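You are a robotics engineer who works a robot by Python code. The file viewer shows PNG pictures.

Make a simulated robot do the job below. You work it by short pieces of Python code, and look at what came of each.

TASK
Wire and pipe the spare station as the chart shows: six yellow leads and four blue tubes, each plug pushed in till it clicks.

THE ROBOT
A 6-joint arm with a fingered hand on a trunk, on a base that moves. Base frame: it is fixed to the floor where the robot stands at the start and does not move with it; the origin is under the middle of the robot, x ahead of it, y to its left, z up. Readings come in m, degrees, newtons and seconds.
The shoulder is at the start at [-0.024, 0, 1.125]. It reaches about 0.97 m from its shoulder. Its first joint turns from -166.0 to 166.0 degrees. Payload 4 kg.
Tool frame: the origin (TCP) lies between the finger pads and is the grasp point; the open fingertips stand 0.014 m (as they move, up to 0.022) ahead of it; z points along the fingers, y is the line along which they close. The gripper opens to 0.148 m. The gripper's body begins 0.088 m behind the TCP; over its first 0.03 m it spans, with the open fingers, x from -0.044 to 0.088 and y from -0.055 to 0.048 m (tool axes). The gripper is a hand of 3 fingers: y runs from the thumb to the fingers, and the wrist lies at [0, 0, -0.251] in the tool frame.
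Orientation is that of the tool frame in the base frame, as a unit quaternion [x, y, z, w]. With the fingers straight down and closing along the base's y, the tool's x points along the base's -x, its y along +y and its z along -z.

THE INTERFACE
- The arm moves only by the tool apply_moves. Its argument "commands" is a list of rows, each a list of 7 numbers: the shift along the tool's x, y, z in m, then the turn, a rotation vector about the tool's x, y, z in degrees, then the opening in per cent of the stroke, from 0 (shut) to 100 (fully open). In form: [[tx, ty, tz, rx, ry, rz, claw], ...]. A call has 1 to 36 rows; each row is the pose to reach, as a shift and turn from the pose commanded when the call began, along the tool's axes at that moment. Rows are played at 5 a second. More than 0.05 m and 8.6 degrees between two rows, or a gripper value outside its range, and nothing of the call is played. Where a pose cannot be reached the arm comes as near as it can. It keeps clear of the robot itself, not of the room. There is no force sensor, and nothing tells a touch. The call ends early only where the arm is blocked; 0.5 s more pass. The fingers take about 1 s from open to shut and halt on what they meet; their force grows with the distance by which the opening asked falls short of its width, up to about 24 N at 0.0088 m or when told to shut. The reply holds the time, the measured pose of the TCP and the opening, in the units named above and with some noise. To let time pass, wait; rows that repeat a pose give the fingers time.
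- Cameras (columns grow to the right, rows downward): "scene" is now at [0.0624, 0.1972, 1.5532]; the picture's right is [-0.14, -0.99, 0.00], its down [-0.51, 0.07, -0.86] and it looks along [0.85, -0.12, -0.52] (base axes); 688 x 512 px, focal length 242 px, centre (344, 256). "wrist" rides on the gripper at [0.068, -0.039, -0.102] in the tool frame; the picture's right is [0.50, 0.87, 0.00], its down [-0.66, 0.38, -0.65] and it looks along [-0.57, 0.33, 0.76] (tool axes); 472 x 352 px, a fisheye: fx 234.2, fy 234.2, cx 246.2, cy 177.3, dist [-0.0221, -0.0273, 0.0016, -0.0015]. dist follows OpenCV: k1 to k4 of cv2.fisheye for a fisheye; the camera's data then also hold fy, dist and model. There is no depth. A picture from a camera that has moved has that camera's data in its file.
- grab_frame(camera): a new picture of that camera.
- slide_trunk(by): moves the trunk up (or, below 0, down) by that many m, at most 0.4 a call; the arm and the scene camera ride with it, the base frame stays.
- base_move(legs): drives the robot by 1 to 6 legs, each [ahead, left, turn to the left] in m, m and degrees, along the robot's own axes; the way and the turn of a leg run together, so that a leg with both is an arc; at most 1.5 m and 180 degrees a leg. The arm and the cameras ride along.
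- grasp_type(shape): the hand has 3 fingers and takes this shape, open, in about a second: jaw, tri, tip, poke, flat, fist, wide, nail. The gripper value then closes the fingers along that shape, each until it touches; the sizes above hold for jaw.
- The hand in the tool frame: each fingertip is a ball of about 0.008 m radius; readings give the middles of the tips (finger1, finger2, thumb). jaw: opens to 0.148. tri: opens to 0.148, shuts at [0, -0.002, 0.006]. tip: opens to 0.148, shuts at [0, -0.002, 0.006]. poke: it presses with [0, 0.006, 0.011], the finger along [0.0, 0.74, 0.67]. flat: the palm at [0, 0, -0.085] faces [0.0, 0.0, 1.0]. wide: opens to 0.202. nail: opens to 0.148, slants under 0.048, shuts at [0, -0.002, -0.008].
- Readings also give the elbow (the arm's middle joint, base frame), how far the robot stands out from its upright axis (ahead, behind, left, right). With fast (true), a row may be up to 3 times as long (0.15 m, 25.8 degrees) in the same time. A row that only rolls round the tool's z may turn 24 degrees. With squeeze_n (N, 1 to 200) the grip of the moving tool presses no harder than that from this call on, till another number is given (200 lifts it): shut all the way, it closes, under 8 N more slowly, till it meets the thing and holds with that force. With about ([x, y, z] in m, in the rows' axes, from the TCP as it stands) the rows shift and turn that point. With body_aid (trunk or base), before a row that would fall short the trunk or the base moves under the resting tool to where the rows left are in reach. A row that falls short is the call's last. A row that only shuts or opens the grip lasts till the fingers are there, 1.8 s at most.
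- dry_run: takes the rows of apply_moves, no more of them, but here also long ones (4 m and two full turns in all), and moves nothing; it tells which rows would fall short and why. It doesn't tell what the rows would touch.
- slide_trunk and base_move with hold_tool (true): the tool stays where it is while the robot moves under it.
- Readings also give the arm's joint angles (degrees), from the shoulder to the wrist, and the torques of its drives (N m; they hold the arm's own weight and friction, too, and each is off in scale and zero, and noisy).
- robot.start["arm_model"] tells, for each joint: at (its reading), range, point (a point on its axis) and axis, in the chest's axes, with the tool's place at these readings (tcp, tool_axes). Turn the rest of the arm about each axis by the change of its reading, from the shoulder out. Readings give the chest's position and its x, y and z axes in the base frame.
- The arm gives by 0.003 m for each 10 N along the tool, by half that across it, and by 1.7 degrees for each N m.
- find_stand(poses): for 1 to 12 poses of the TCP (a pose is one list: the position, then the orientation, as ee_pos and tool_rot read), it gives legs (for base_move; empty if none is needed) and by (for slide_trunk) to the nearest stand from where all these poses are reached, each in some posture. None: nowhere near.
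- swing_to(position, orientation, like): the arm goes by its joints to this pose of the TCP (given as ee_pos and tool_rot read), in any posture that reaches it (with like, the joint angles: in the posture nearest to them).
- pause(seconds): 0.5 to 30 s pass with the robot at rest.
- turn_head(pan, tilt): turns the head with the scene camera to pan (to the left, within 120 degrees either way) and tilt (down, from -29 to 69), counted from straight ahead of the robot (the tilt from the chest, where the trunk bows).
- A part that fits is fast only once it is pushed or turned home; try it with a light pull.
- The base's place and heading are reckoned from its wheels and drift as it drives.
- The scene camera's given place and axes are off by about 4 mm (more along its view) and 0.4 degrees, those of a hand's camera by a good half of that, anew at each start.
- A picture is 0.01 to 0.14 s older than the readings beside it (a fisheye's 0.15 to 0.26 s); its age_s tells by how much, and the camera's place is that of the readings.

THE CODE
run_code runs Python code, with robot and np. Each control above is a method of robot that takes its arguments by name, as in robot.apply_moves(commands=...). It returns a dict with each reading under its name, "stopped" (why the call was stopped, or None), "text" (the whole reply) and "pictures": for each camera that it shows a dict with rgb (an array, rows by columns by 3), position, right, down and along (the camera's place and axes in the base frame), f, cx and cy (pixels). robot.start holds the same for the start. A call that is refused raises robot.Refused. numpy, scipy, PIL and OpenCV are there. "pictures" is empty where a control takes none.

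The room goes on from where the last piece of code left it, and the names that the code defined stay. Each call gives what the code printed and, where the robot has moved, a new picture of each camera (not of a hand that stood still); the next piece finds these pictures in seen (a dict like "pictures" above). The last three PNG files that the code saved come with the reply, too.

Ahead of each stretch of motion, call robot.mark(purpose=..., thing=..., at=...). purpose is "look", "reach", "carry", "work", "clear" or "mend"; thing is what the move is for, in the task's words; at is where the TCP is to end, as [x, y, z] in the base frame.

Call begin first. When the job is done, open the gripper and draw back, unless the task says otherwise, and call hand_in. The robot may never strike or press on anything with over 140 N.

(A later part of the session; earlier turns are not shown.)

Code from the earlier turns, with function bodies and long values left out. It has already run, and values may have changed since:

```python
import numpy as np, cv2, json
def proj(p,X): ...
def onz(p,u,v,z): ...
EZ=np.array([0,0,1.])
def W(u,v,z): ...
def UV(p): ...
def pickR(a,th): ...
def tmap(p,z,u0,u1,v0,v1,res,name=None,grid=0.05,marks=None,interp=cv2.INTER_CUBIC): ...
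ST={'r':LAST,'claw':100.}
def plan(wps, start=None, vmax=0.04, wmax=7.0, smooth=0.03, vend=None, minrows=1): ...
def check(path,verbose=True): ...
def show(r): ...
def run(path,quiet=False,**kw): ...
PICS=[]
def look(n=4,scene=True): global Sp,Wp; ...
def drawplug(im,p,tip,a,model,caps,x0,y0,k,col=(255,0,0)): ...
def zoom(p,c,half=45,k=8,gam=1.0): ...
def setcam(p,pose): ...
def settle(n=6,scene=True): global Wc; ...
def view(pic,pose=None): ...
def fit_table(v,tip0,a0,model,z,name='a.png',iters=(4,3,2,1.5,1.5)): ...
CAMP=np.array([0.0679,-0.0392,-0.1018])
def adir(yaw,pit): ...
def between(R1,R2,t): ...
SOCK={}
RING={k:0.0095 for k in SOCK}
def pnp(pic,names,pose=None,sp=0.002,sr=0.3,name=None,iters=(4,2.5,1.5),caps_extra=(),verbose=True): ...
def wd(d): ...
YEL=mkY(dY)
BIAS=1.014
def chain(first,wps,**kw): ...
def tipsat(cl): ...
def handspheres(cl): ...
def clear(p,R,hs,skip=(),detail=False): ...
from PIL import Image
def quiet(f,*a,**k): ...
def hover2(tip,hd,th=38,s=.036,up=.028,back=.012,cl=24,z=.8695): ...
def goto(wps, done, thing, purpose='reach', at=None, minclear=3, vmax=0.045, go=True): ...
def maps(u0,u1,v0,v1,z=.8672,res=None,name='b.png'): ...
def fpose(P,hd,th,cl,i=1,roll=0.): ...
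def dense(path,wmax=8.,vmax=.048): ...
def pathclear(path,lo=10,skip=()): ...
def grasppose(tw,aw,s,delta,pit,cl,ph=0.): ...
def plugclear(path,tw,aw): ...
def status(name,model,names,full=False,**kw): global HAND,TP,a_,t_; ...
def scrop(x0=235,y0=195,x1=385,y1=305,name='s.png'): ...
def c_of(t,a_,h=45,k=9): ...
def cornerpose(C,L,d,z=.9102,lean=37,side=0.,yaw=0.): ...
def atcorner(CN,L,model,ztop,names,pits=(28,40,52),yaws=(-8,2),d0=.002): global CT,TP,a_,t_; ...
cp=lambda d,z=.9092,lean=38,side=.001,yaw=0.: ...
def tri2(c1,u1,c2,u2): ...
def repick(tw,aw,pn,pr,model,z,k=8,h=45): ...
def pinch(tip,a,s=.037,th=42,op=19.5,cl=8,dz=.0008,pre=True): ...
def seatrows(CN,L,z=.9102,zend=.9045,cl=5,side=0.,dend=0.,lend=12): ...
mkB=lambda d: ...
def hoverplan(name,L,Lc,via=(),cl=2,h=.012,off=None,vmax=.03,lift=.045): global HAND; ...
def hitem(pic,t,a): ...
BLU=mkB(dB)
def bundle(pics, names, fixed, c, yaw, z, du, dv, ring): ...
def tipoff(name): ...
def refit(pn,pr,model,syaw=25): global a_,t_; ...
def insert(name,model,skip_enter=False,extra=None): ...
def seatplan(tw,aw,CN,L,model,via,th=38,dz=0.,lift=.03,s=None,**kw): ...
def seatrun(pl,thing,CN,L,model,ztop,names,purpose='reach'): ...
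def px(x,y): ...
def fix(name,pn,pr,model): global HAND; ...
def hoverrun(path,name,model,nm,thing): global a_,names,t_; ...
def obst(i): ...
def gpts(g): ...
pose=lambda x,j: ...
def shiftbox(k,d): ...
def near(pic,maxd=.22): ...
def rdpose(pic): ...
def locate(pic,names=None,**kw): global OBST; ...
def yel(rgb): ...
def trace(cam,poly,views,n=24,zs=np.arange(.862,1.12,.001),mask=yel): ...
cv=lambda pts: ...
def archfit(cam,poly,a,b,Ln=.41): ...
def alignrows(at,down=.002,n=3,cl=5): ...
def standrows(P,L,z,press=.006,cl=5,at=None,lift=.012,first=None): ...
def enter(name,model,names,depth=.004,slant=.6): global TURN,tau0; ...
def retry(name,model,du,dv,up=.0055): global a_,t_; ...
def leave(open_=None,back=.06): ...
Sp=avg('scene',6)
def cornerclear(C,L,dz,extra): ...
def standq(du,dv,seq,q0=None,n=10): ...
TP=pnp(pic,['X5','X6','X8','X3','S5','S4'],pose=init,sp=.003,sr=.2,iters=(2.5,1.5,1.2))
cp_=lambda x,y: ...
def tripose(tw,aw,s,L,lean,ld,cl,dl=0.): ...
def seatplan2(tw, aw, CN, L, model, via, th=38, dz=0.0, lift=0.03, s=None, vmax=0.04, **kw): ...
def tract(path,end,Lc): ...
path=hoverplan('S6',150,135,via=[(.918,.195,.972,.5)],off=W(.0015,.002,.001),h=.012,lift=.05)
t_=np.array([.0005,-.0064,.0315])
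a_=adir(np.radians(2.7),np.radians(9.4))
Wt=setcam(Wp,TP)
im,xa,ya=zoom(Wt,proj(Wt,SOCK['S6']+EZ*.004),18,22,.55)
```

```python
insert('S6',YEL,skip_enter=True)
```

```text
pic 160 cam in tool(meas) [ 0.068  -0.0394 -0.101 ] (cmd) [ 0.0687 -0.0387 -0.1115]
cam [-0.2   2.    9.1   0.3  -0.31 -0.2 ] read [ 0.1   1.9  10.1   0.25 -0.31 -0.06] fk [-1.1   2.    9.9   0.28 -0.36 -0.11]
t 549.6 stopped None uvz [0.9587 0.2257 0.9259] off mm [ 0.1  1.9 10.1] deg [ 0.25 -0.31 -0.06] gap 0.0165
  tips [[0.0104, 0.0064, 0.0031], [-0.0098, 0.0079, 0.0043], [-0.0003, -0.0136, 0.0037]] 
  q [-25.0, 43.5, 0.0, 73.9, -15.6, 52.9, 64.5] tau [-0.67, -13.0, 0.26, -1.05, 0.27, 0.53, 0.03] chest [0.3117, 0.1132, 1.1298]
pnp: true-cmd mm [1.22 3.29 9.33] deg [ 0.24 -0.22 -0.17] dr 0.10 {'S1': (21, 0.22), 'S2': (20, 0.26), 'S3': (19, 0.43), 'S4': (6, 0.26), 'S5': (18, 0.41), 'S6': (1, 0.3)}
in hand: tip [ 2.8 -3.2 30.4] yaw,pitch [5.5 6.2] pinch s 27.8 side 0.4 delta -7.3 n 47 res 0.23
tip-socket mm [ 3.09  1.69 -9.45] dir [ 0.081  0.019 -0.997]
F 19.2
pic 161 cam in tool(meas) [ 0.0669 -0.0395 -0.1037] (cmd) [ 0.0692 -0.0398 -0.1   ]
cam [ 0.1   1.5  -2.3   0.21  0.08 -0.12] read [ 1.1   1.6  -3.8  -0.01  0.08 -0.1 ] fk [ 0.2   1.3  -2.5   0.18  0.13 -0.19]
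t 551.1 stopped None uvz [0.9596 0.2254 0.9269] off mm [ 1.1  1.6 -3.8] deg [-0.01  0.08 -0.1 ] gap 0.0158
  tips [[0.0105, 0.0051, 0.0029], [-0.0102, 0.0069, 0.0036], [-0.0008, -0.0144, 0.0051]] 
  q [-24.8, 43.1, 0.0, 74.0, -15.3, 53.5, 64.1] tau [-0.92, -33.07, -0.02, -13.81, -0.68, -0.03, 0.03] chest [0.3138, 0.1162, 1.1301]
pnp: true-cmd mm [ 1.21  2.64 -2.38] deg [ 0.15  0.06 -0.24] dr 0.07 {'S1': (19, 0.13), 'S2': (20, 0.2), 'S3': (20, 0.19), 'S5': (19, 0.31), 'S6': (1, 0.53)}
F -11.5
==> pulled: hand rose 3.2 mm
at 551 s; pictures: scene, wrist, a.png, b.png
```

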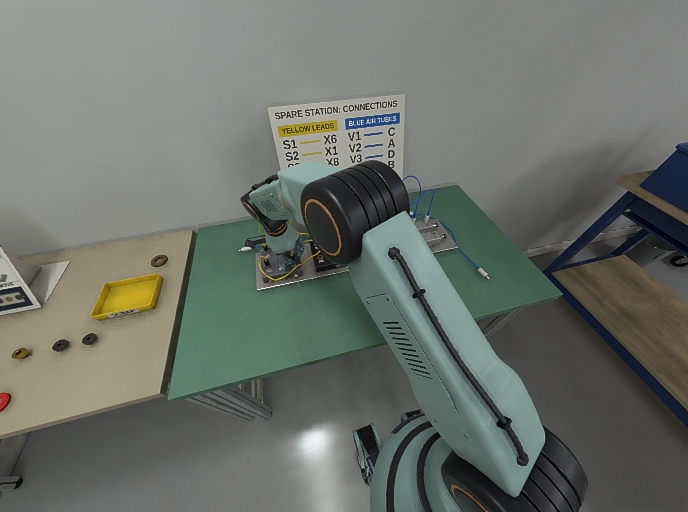

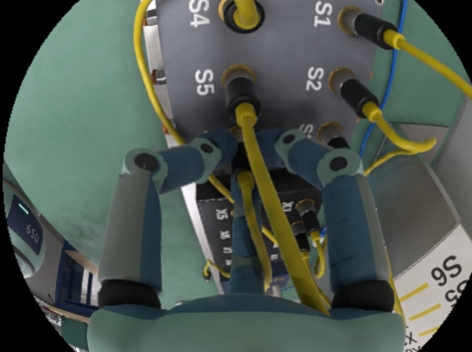

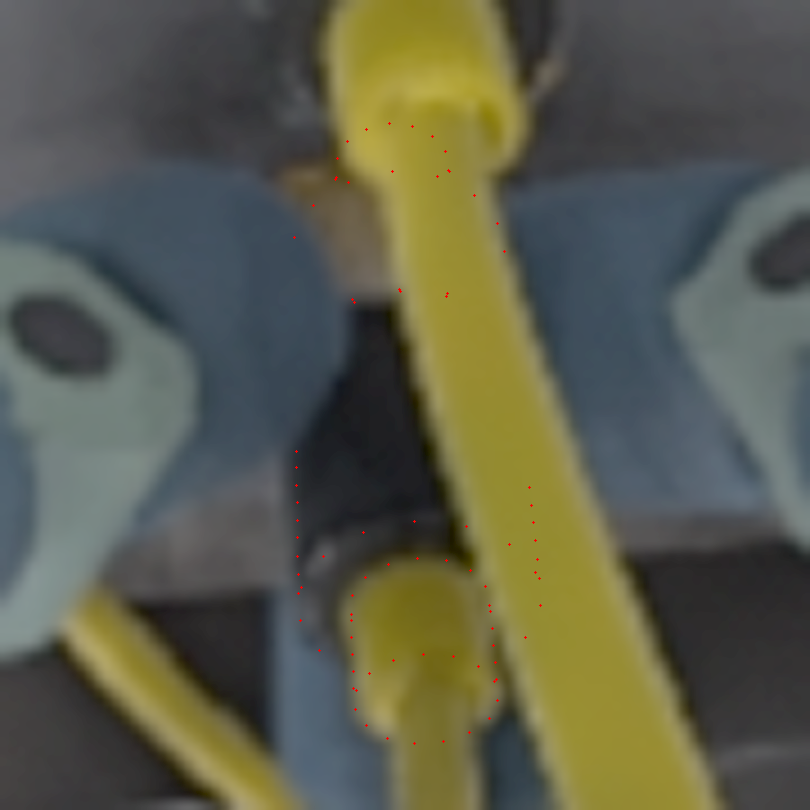

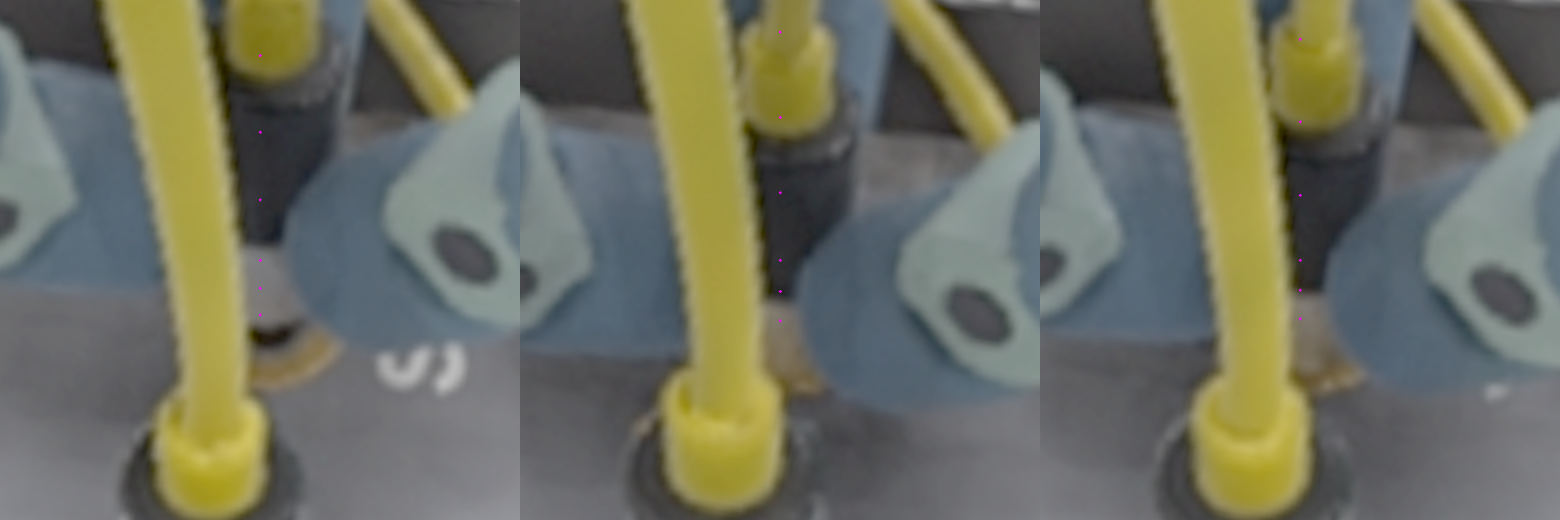

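```python
look(8,True); Wt=setcam(Wp,TP)
ims=[]
for pic in (PICS[158],PICS[-1]):
    im=np.clip(pic['W']['rgb'],0,255)[190:310,185:305]; ims.append(cv2.resize((255*(im/255.)**.7).astype(np.uint8),None,fx=6,fy=6,interpolation=cv2.INTER_CUBIC))
Image.fromarray(np.hstack(ims)).save('a.png'); print(UV(onz(Wt,206,274,.865)))
_=tmap(Sp,.866,.6,1.3,-.65,.62,.001,'b.png',grid=.05)
```

```text
pic 162 cam in tool(meas) [ 0.0669 -0.0395 -0.1037] (cmd) [ 0.0692 -0.0398 -0.1   ]
[ 0.88506592 -0.1250516   0.865     ]
at 551 s; pictures: a.png, b.png
```

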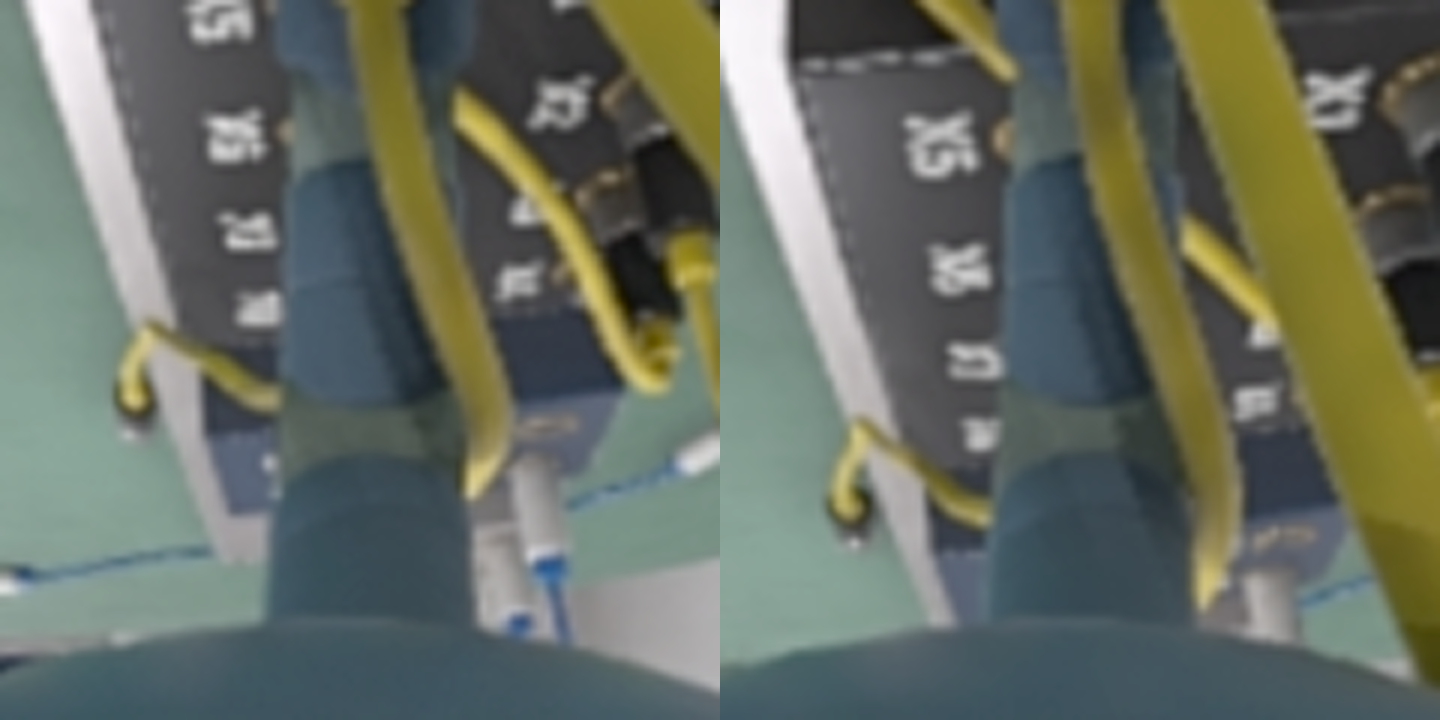

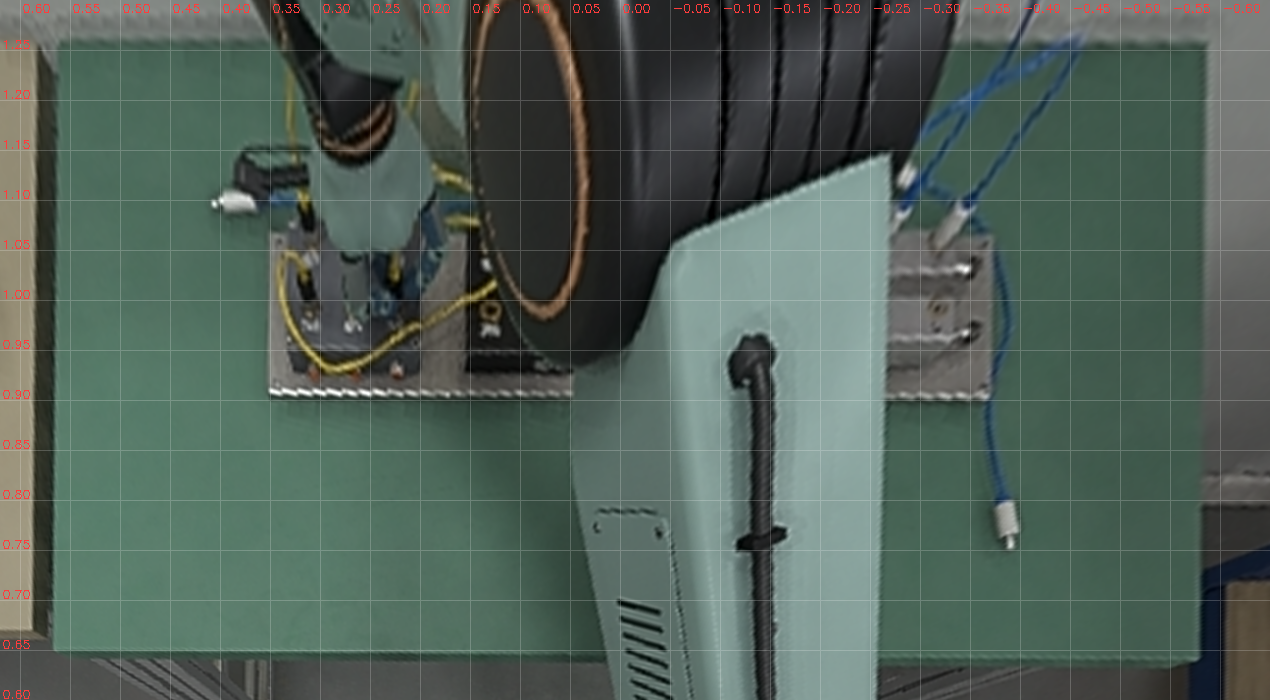

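```python
R0=ST['cmd'][1]; hv=hover2((.858,-.14),255,th=38,s=.0345,up=.04)
wps=[(W(.90,.222,.998),R0,20),(W(.82,.13,1.0),between(R0,hv[1],.35),24),(W(.83,-.04,.96),between(R0,hv[1],.85),24),hv]
goto(wps,"yellow plug in S6","free plug of the last yellow lead, for X5")
_=maps(.76,.96,-.22,0.0); scrop()
```

```text
rows 21 max err 0.0 end q [ -5.  39.  94. -42.  62. -42.] min [-27.  23.  74. -42.  53. -42.] max [ -5.  43.  99. -14.  66.  65.] max step [ 2.  6. 10.  4.  3.  9.]
clear [(1.4, 'S6', 'f0'), (5.5, 'S6', 'f0'), (8.5, 'S6', 'f0'), (23.1, 'S6', 'f0')] (4.1, 'V', 'f1')
pic 163 cam in tool(meas) [ 0.0665 -0.0389 -0.102 ] (cmd) [ 0.0669 -0.0383 -0.1025]
cam [ 1.1   0.8  -0.1   0.01  0.07 -0.08] read [ 0.    1.1  -0.1   0.13 -0.1   0.01] fk [ 0.6   0.9   0.8   0.04  0.04 -0.08]
t 557.4 stopped None uvz [ 0.8691 -0.0976  0.9195] off mm [ 0.   1.1 -0.1] deg [ 0.13 -0.1   0.01] gap 0.035
  tips [[0.0214, 0.0134, 0.0057], [-0.0216, 0.0129, 0.006], [-0.0001, -0.0256, 0.0056]] 
  q [-5.5, 38.6, 0.0, 93.7, -41.3, 62.7, -42.6] tau [-0.48, -22.78, 0.02, -7.35, -0.3, 0.71, 0.03] chest [0.3138, 0.1152, 1.1298]
at 557 s; pictures: scene, wrist, b.png, s.png
```

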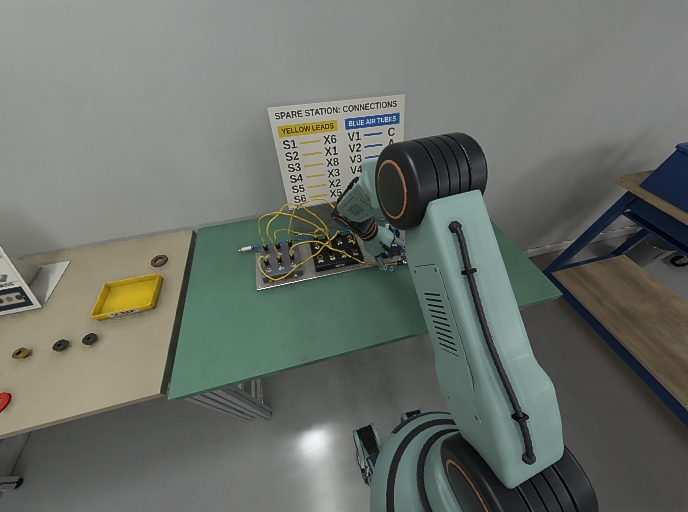

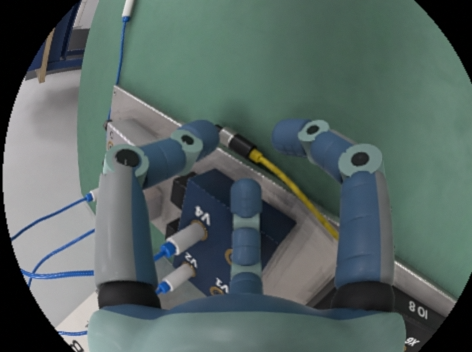

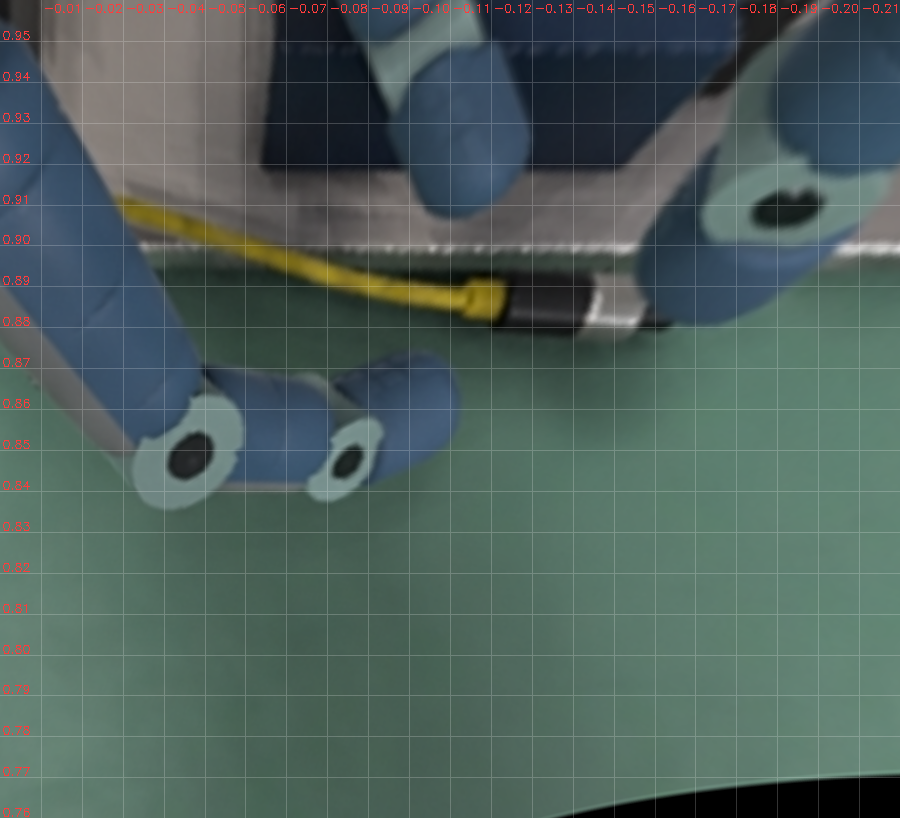

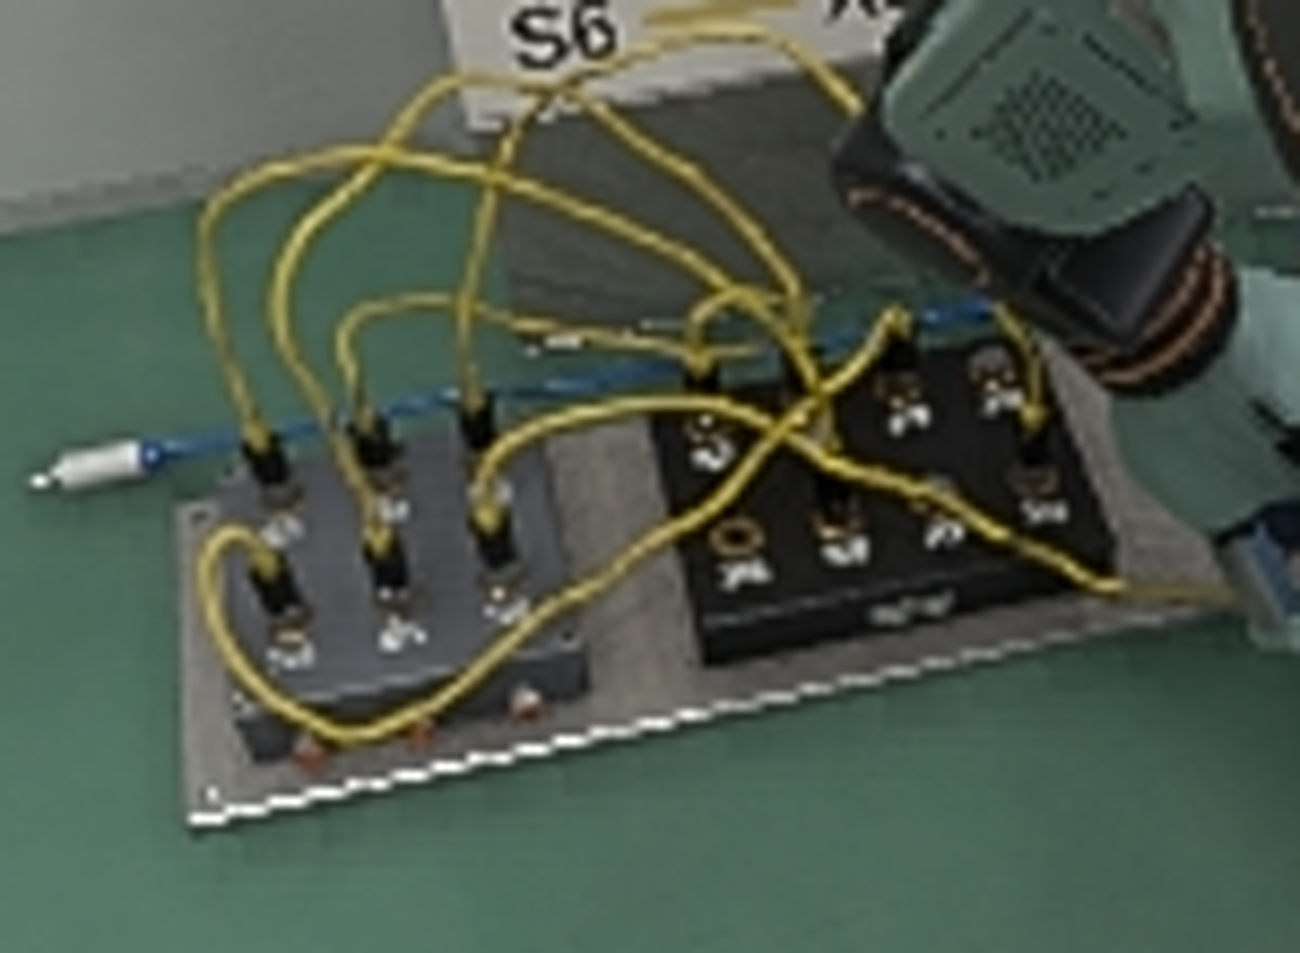

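```python
v=view(PICS[-1]); tw,aw=fit_table(v,W(.8855,-.1615,.867),wd(268),YEL,.867,iters=(2,1.5,1.5))
TP=pnp(PICS[-1],['V4','V2','V3'],pose=(ST['cmd'][0]+W(.0005,.001,0),ST['cmd'][1]),sp=.002,sr=.2,iters=(2.5,1.5,1.2))
for th,ro,cl,hd in((20,9,19.5,268),(20,17,17,268),(10,17,17,268),(20,17,17,280),(30,18,17,285),(20,18,17,295)):
    for z in(.882,.8775):
        g=fpose(W(.897,-.128,z),hd,th,cl,1,ro); T=UV(g[0]+np.array(tipsat(cl))@g[1].T)
        print(th,ro,cl,hd,z,clear(g[0],g[1],handspheres(cl),detail=True)[:3],np.round(T,3).tolist())
```

```text
tip [ 0.8842 -0.1627  0.867 ] dir -93.6 n 100 res 0.18
pnp: true-cmd mm [ 0.35  1.42 -0.15] deg [-0.05  0.22  0.12] dr 0.05 {'V4': (22, 0.18), 'V2': (17, 0.44), 'V3': (11, 0.14)}
20 9 19.5 268 0.882 [(-2.5, 'V', 'f1'), (2.7, 'plate', 'f1'), (8.0, 'table', 'f0')] [[0.859, -0.127, 0.876], [0.897, -0.128, 0.882], [0.875, -0.159, 0.89]]
20 9 19.5 268 0.8775 [(-4.3, 'V', 'f1'), (-1.8, 'plate', 'f1'), (3.5, 'table', 'f0')] [[0.859, -0.127, 0.871], [0.897, -0.128, 0.878], [0.875, -0.159, 0.886]]
20 17 17 268 0.882 [(0.3, 'V', 'f1'), (3.0, 'plate', 'f1'), (3.3, 'table', 'f0')] [[0.863, -0.127, 0.872], [0.897, -0.128, 0.882], [0.876, -0.156, 0.887]]
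20 17 17 268 0.8775 [(-1.5, 'plate', 'f1'), (-1.2, 'table', 'f0'), (-0.3, 'V', 'f1')] [[0.863, -0.127, 0.867], [0.897, -0.128, 0.878], [0.876, -0.156, 0.882]]
10 17 17 268 0.882 [(1.5, 'V', 'f1'), (3.3, 'plate', 'f1'), (3.6, 'table', 'f0')] [[0.863, -0.127, 0.872], [0.897, -0.128, 0.882], [0.877, -0.158, 0.882]]
10 17 17 268 0.8775 [(-1.2, 'plate', 'f1'), (-0.9, 'table', 'f0'), (1.2, 'V', 'f1')] [[0.863, -0.127, 0.867], [0.897, -0.128, 0.878], [0.877, -0.158, 0.877]]
20 17 17 280 0.882 [(3.0, 'plate', 'f1'), (3.3, 'table', 'f0'), (3.8, 'V', 'f1')] [[0.863, -0.134, 0.872], [0.897, -0.128, 0.882], [0.882, -0.16, 0.887]]
20 17 17 280 0.8775 [(-1.5, 'plate', 'f1'), (-1.2, 'table', 'f0'), (3.8, 'V', 'f1')] [[0.863, -0.134, 0.867], [0.897, -0.128, 0.878], [0.882, -0.16, 0.882]]
30 18 17 285 0.882 [(2.3, 'table', 'f0'), (2.6, 'plate', 'f1'), (5.3, 'V', 'f1')] [[0.864, -0.137, 0.871], [0.897, -0.128, 0.882], [0.883, -0.159, 0.891]]
30 18 17 285 0.8775 [(-2.2, 'table', 'f0'), (-1.9, 'plate', 'f1'), (5.3, 'V', 'f1')] [[0.864, -0.137, 0.866], [0.897, -0.128, 0.878], [0.883, -0.159, 0.887]]
20 18 17 295 0.882 [(2.6, 'table', 'f0'), (3.0, 'plate', 'f1'), (8.0, 'V', 'f1')] [[0.866, -0.142, 0.871], [0.897, -0.128, 0.882], [0.891, -0.163, 0.887]]
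20 18 17 295 0.8775 [(-1.9, 'table', 'f0'), (-1.5, 'plate', 'f1'), (8.0, 'V', 'f1')] [[0.866, -0.142, 0.866], [0.897, -0.128, 0.878], [0.891, -0.163, 0.882]]
at 557 s; pictures: a.png
```

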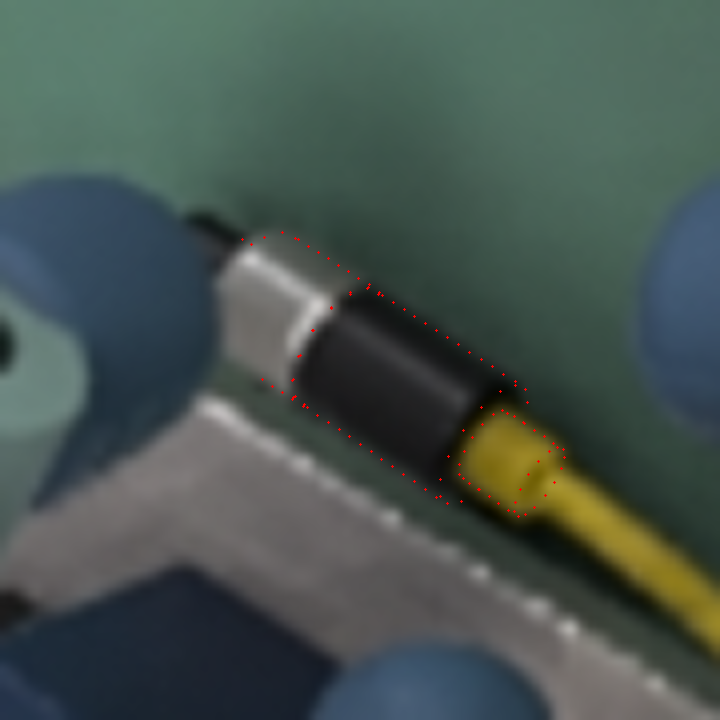

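```python
vq=-.1305
F=lambda u,z,hd,th,ro,cl,dv=0: fpose(W(u,vq+dv,z),hd,th,cl,1,ro)
path=plan([F(.8955,.890,283,25,14,17)],vmax=.025,wmax=8)+[F(.8958,.882,283,25,14,17),F(.8953,.8782,283,25,14,17),F(.890,.8768,280,26,12,17,.0005),F(.883,.8735,275,29,7.5,17.5,.0015),F(.873,.8712,268,33,3,18.5,.003),F(.862,.8705,262,38,0,19.5,.005)]
print(pathclear(path)); _=check(path); print(plugclear(path,tw,aw))
robot.mark(purpose="reach",thing="free plug of the last yellow lead, drawing it off the plate's edge",at=[float(x) for x in path[-1][0]])
run(path,quiet=True); settle(4,False); show(ST['r'])
_=maps(.80,.92,-.2,-.06)
```

```text
[(3.6, 'V', 'f1'), (2.8, 'V', 'f1'), (2.4, 'V', 'f1'), (2.9, 'V', 'f1'), (3.9, 'V', 'f1'), (4.9, 'V', 'f1'), (5.5, 'V', 'f1'), (2.7, 'plate', 'f1'), (-1.1, 'plate', 'f1'), (-0.6, 'plate', 'f1'), (0.5, 'table', 'f0'), (1.0, 'table', 'f0'), (2.2, 'table', 'f0')]
rows 13 max err 0.0 end q [ -3.  38. 104. -51.  52. -39.] min [ -5.  28.  96. -79.  18. -44.] max [  7.  38. 117. -43.  59. -32.] max step [ 3.  3.  5. 10. 11.  5.]
[26.7, 23.1, 19.1, 15.9, 13.4, 11.6, 10.7, 3.7, 0.3, -3.6, -8.0, -4.9, -2.2]
Traceback (most recent call last):
  File "code293", line 6, in <module>
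    run(path,quiet=True); settle(4,False); show(ST['r'])
    ~~~^^^^^^^^^^^^^^^^^
  File "code11", line 57, in run
    r=robot.apply_moves(commands=torows(part),**kw)
Refused: row 12 steps farther than a row can; nothing moved
at 557 s; pictures: scene, wrist
```

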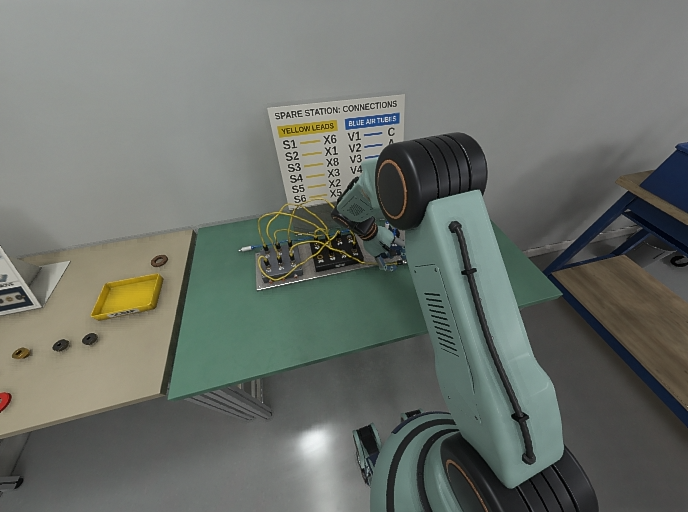

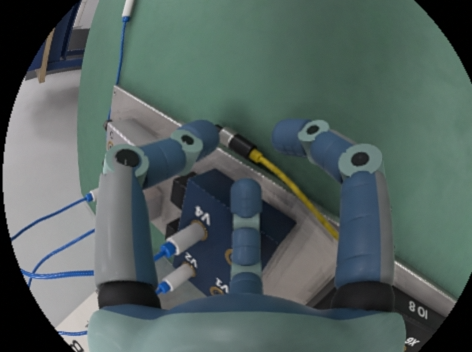

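```python
path=dense(path)
run(path,quiet=True); settle(4,False); show(ST['r'])
_=maps(.80,.92,-.2,-.06)
```

```text
pic 164 cam in tool(meas) [ 0.0675 -0.0381 -0.1027] (cmd) [ 0.068  -0.0379 -0.1037]
cam [ 0.5   2.3   0.8  -0.05 -0.1   0.19] read [-0.3   1.1   0.6  -0.03  0.02  0.28] fk [ 0.3   1.6   1.3  -0.14 -0.08  0.17]
t 561.2 stopped None uvz [ 0.8418 -0.1269  0.8826] off mm [-0.3  1.1  0.6] deg [-0.03  0.02  0.28] gap 0.0274
  tips [[0.0191, 0.0113, 0.0058], [-0.0191, 0.0108, 0.0062], [0.0003, -0.0221, 0.006]] 
  q [-3.2, 38.0, 0.0, 104.4, -51.3, 51.7, -38.5] tau [-0.22, -21.64, -0.23, -5.82, -0.25, 0.74, -0.01] chest [0.3138, 0.1152, 1.1298]
at 561 s; pictures: scene, wrist, b.png
```

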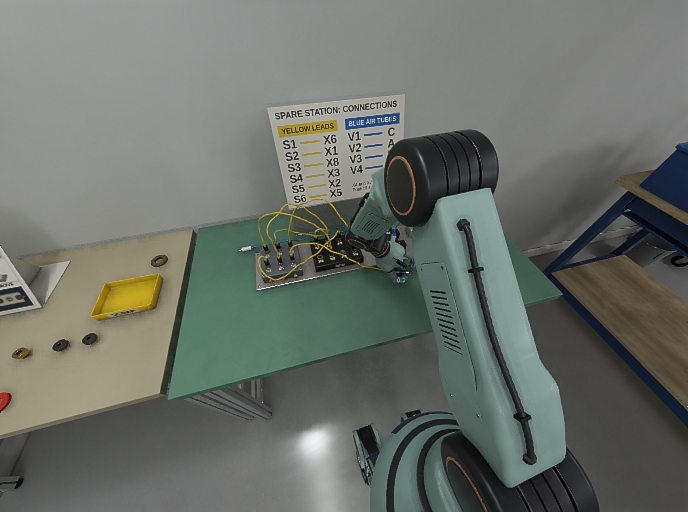

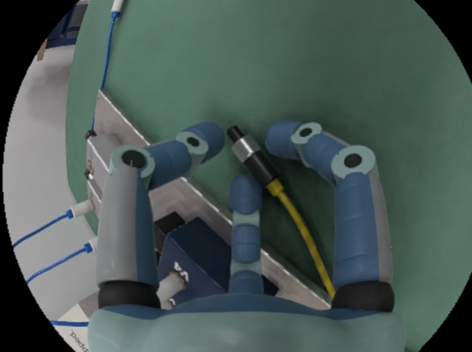

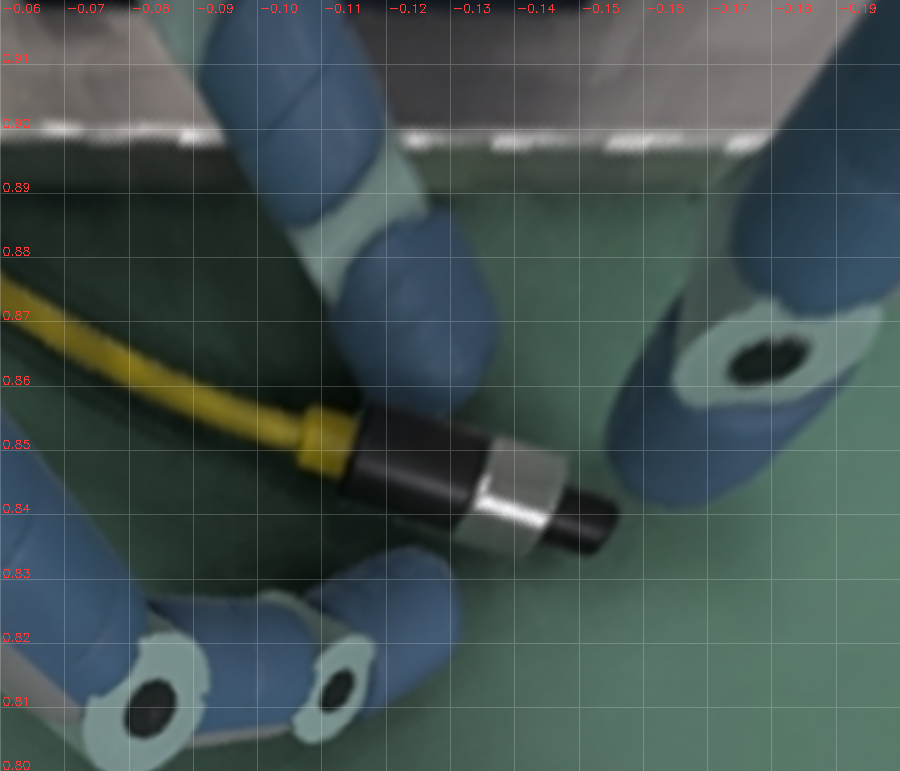

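```python
v=view(PICS[-1]); tw,aw=fit_table(v,W(.838,-.155,.867),wd(254),YEL,.867,iters=(2,1.5,1.5),name='b.png')
pic=PICS[149]; p1,R1=rdpose(pic); T149=quiet(pnp,pic,['X5','X6','X8','X3','S5','S4'],pose=(pic['cmd'][0]+W(.0006,.0013,.001),pic['cmd'][1]),sp=.003,sr=.2,iters=(2.5,1.5,1.2))
ims=[]
for pic,T in((PICS[152],PICS[152]['TP']),(PICS[155],PICS[155]['TP']),(PICS[149],T149),(PICS[163],TP)):
    c=setcam(pic['W'],T); row=[]
    for C0,sg in(((.9185,-.009),1),((.9185,.157),-1)):
        im,xa,ya=zoom(c,proj(c,W(*C0,.888)),22,9,.45)
        for P in [W(*C0,z) for z in np.arange(.872,.8971,.005)]+[W(C0[0],C0[1]+sg*x,z) for x in np.arange(0,.04,.005) for z in(.872,.897)]+[W(C0[0]+x,C0[1],.897) for x in np.arange(0,.04,.005)]:
            q=proj(c,P); cv2.circle(im,(int((q[0]-xa+.5)*9),int((q[1]-ya+.5)*9)),1,(255,0,255),-1)
        row.append(cv2.resize(im,(396,396)))
    ims.append(np.vstack(row))
Image.fromarray(np.hstack(ims)).save('a.png')
```

```text
tip [ 0.8378 -0.1537  0.867 ] dir -107.5 n 104 res 0.18
at 561 s; pictures: b.png, a.png
```

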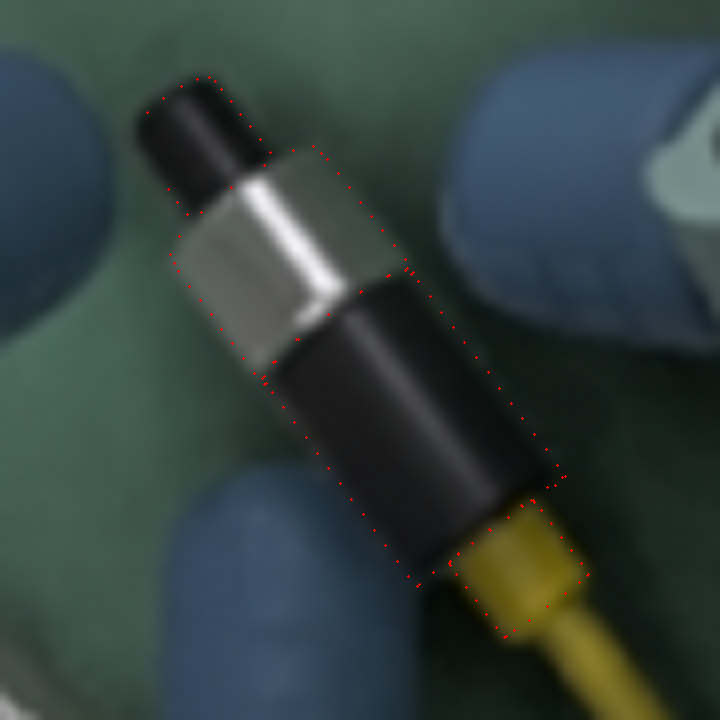

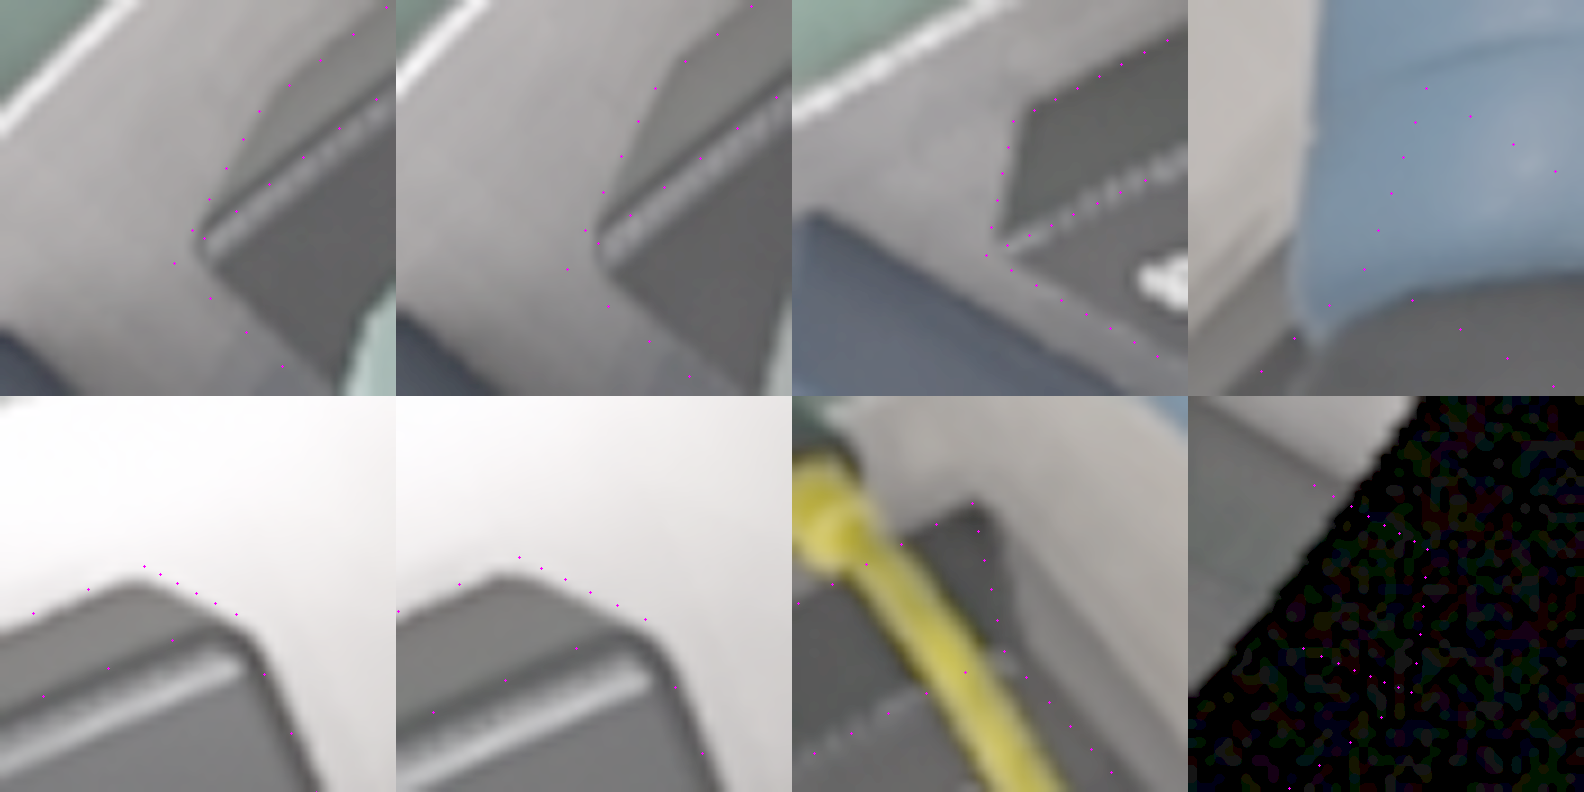

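```python
XFR=(.919,-.008)
def seatplan3(tw,aw,CN,L,model,via,th=38,dz=0.,lift=.03,s=None,vmax=.04,pre_=True,**kw):
    blue=model is BLU; s=s or (.038 if blue else .0365)
    down,grip=pinch(tw,aw,s=s,th=th,pre=pre_); pre,touch,slip=seatrows(CN,L,z=.9102+(.0012 if blue else 0)+dz,zend=.9045+(.001 if blue else 0)+dz,**kw)
    pz,Rz,c=grip; Rs=pre[0][1]
    wps=[(pz+EZ*lift,Rz,8)]+[(W(*v[:3]),between(pickR(wd(v[3]),th),Rs,v[4]),8) for v in via]+[(pre[0][0]+EZ*.016+wd(L)*.012,between(pickR(wd(L),th),Rs,.93),8)]+pre
    carry=chain([grip],wps,vmax=vmax,wmax=8,smooth=.016)+touch
    qs,es=check(down+carry+slip); cs=pathclear(down+carry+slip,lo=10.5); n=len(down)
    print('down',cs[:n+1]); print('carry',min(cs[n+2:-len(slip)-3])); print('slip',cs[-len(slip):])
    assert es.max()<.002
    return down,carry,slip
pl=seatplan3(tw,aw,XFR,225,YEL,via=[(.84,-.09,.92,238,.35)],dz=-.0028,s=.0345,pre_=False)
print(np.round(check(pl[0]+pl[1]+pl[2],False)[0]))
```

```text
rows 28 max err 0.0 end q [  6.  32. 101.  18.  33. -66.] min [  -3.   25.   97.  -47.   28. -142.] max [ 19.  41. 117.  88.  58. -38.] max step [ 2.  3.  3. 18.  5. 17.]
down [(1.9, 'table', 'f0'), (1.6, 'table', 'f0'), (-1.0, 'table', 'f0'), (0.2, 'table', 'f0')]
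carry (18.2, 'V', 'f1')
slip [(8.0, 'X', 'f1'), (6.2, 'X', 'f1'), (4.1, 'X', 'f1'), (2.5, 'X', 'f1'), (2.2, 'X', 'f1'), (1.8, 'X', 'f1'), (1.4, 'X', 'f1'), (1.1, 'X', 'f1')]
[[  -3.   40.  101.  -47.   55.  -39.]
 [  -3.   41.   98.  -44.   58.  -38.]
 [  -3.   41.   97.  -44.   57.  -38.]
 [  -3.   41.   97.  -44.   57.  -38.]
 [  -3.   40.   98.  -43.   58.  -39.]
 [  -2.   37.   99.  -39.   58.  -41.]
 [   0.   34.  100.  -33.   54.  -42.]
 [   2.   32.  101.  -26.   50.  -44.]
 [   4.   29.  103.  -19.   46.  -47.]
 [   6.   27.  106.  -11.   42.  -51.]
 [   9.   26.  108.   -1.   37.  -60.]
 [  11.   25.  110.   12.   33.  -71.]
 [  13.   25.  112.   28.   30.  -86.]
 [  15.   25.  114.   46.   30. -102.]
 [  18.   26.  115.   63.   32. -118.]
 [  19.   28.  117.   76.   36. -131.]
 [  19.   30.  117.   85.   39. -140.]
 [  19.   32.  116.   87.   39. -142.]
 [  18.   32.  116.   88.   39. -142.]
 [  18.   32.  115.   86.   38. -140.]
 [  16.   32.  115.   83.   36. -136.]
 [  15.   31.  113.   78.   33. -130.]
 [  14.   31.  112.   71.   31. -122.]
 [  12.   31.  111.   63.   29. -113.]
 [  11.   30.  109.   52.   28. -101.]
 [   9.   31.  107.   40.   29.  -89.]
 [   7.   31.  104.   29.   30.  -76.]
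 [   6.   32.  101.   18.   33.  -66.]]
at 561 s; pictures: none, as the robot has not moved
```

```python
seatrun(pl,"second plug of the yellow lead for S6-X5",XFR,225,YEL,.897,None)
```

```text
pic 165 cam in tool(meas) [ 0.0693 -0.0399 -0.1027] (cmd) [ 0.0698 -0.0389 -0.1034]
cam [-1.5   1.7   1.5   0.41  0.02 -0.17] read [ 0.3   1.    1.    0.23 -0.05 -0.17] fk [-0.5   0.4   1.    0.36  0.06 -0.17]
562.3 [[0.0163, 0.0088, 0.0052], [-0.0169, 0.0091, 0.0056], [0.0, -0.0201, 0.0061]] [-0.51, -22.07, -0.45, -5.95, -0.24, 0.55, 0.06]
566.5 [[0.0126, 0.0034, 0.0057], [-0.0125, 0.0051, 0.005], [0.0001, -0.0105, 0.0031]] [-2.11, -20.2, 0.13, -7.19, 0.38, 1.53, 0.07]
568.6 [[0.0119, 0.0064, 0.0055], [-0.0118, 0.0068, 0.0046], [-0.0001, -0.0165, 0.0058]] [-1.84, -21.61, 0.09, -9.46, 0.3, -0.46, 0.15]
t 569.1 stopped None uvz [ 0.9134 -0.0128  0.9053] off mm [0.3 1.  1. ] deg [ 0.23 -0.05 -0.17] gap 0.0162
  tips [[0.0119, 0.0064, 0.0055], [-0.0118, 0.0068, 0.0046], [-0.0001, -0.0165, 0.0058]] 
  q [5.7, 31.5, 0.0, 101.4, 19.0, 33.4, -65.9] tau [-1.56, -21.65, -0.09, -9.13, 0.4, -0.57, 0.04] chest [0.3137, 0.1149, 1.1298]
[5.73, 5.41, 5.18, 5.08, 4.83]
in hand: tip [ 0.1 -8.4 33.3] yaw,pitch [ 1.1 12.2] pinch s 30.8 side -0.4 delta -8.7 n 84 res 0.19
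pnp: true-cmd mm [ 2.49  0.68 -1.71] deg [ 0.39  0.05 -0.17] dr 0.04 {'X8': (9, 0.05)}
tip [ 0.9158 -0.0138  0.8665] dir [-0.02  0.02 -1.  ] apex at s 30.4, axis out 6.4 side 2.6 nut side 2.1 out 6.4
at 569 s; pictures: scene, wrist, a.png, b.png
```

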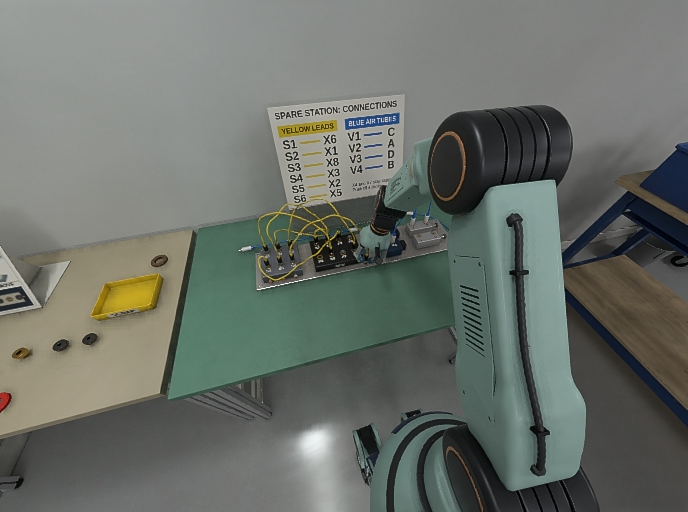

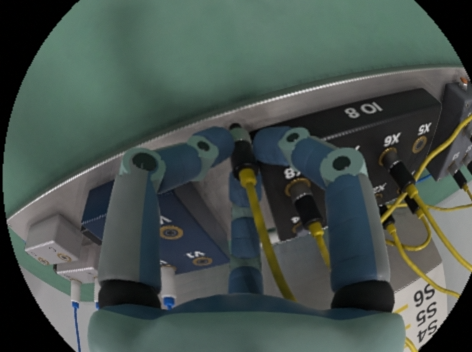

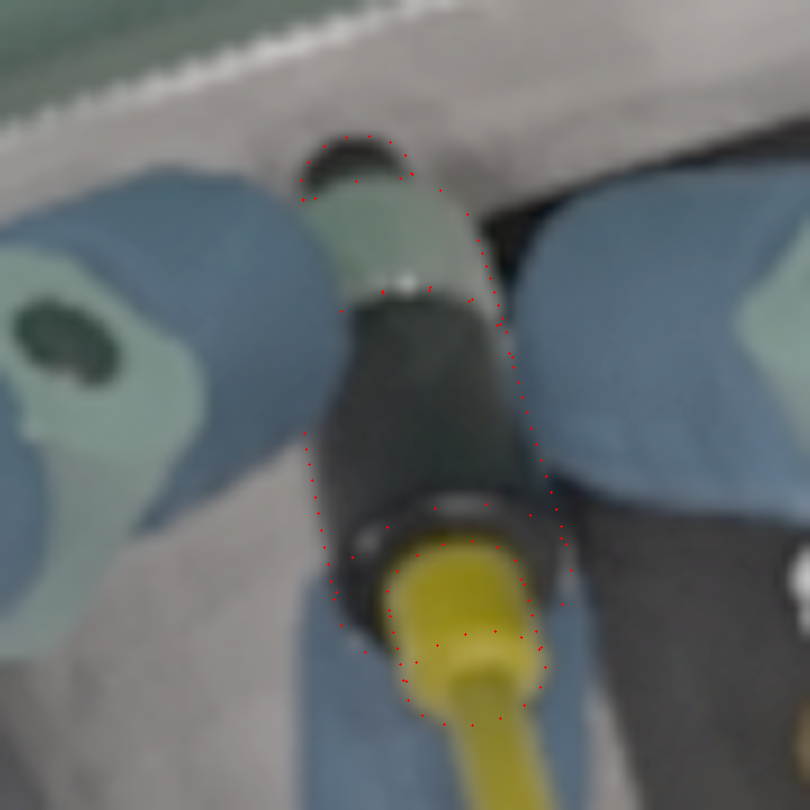

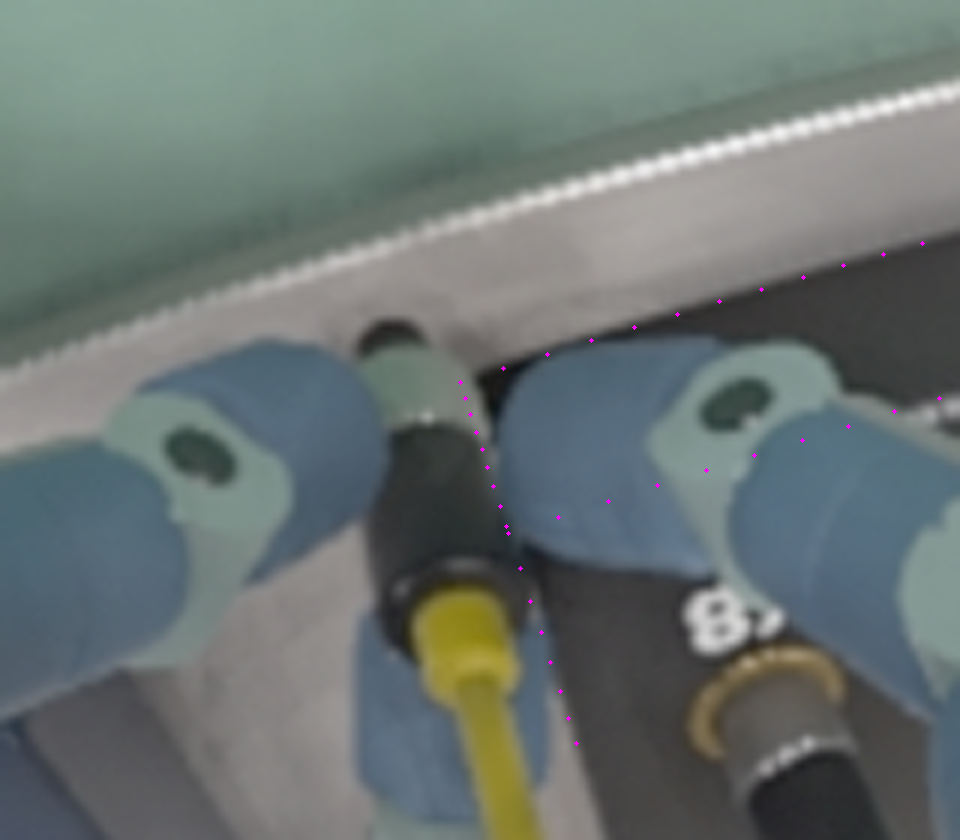

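```python
path=hoverplan('X5',208,225,via=[(.883,.04,.955,.3),(.895,.135,.958,.8)],off=W(-.0006,.0012,.001),h=.012,lift=.04)
hoverrun(path,'X5',YEL,None,"second plug of the last yellow lead to X5")
```

```text
rows 13 max err 0.0 end q [-12.  34.  87.   0.  42. -16.] min [-13.  23.  87.   0.  33. -66.] max [  6.  34. 107.  18.  43. -16.] max step [4. 3. 6. 3. 3. 9.]
clear (17.8, 'X6', 'f2') hover (17.8, 'X6', 'f2') seated [(7.5, 'X', 'f2'), (15.1, 'X6', 'f1'), (20.9, 'X2', 'f1'), (24.4, 'X1', 'f1')]
nose [[0.912, -0.014, 0.884], [0.897, 0.013, 0.915], [0.888, 0.068, 0.921], [0.896, 0.126, 0.923], [0.946, 0.134, 0.926], [0.959, 0.133, 0.909]]
pic 166 cam in tool(meas) [ 0.068  -0.0372 -0.1047] (cmd) [ 0.0693 -0.0382 -0.1047]
cam [-0.2   1.5   3.    0.01  0.    0.03] read [-1.1   0.8   0.1  -0.01 -0.16  0.11] fk [ 0.2   0.2   2.1  -0.02 -0.09  0.08]
t 572.6 stopped None uvz [0.9572 0.134  0.944 ] off mm [-1.1  0.8  0.1] deg [-0.01 -0.16  0.11] gap 0.0158
  tips [[0.0103, 0.0058, 0.0042], [-0.0095, 0.006, 0.0039], [0.0, -0.0143, 0.0051]] 
  q [-12.4, 34.1, 0.0, 87.4, 0.0, 41.9, -16.0] tau [-0.94, -23.23, -0.15, -8.76, 0.06, -0.22, -0.02] chest [0.3138, 0.1151, 1.1298]
pnp: true-cmd mm [ 2.4  -0.07 -4.11] deg [-0.11 -0.05  0.1 ] dr -0.27 {'S2': (4, 0.68), 'S3': (4, 0.57), 'S4': (8, 0.28), 'S5': (7, 0.2), 'S6': (4, 0.83), 'X1': (2, 0.14), 'X2': (3, 0.47), 'X5': (31, 0.2)}
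[5.41, 5.4, 5.31, 4.89, 4.83]
in hand: tip [ 0.6 -5.5 32. ] yaw,pitch [0.8 7.4] pinch s 29.2 side -0.2 delta -7.7 n 71 res 0.21
tip-socket mm [ 3.18 -2.2   7.81] dir [ 0.029  0.012 -1.   ]
at 573 s; pictures: scene, wrist, a.png, b.png
```

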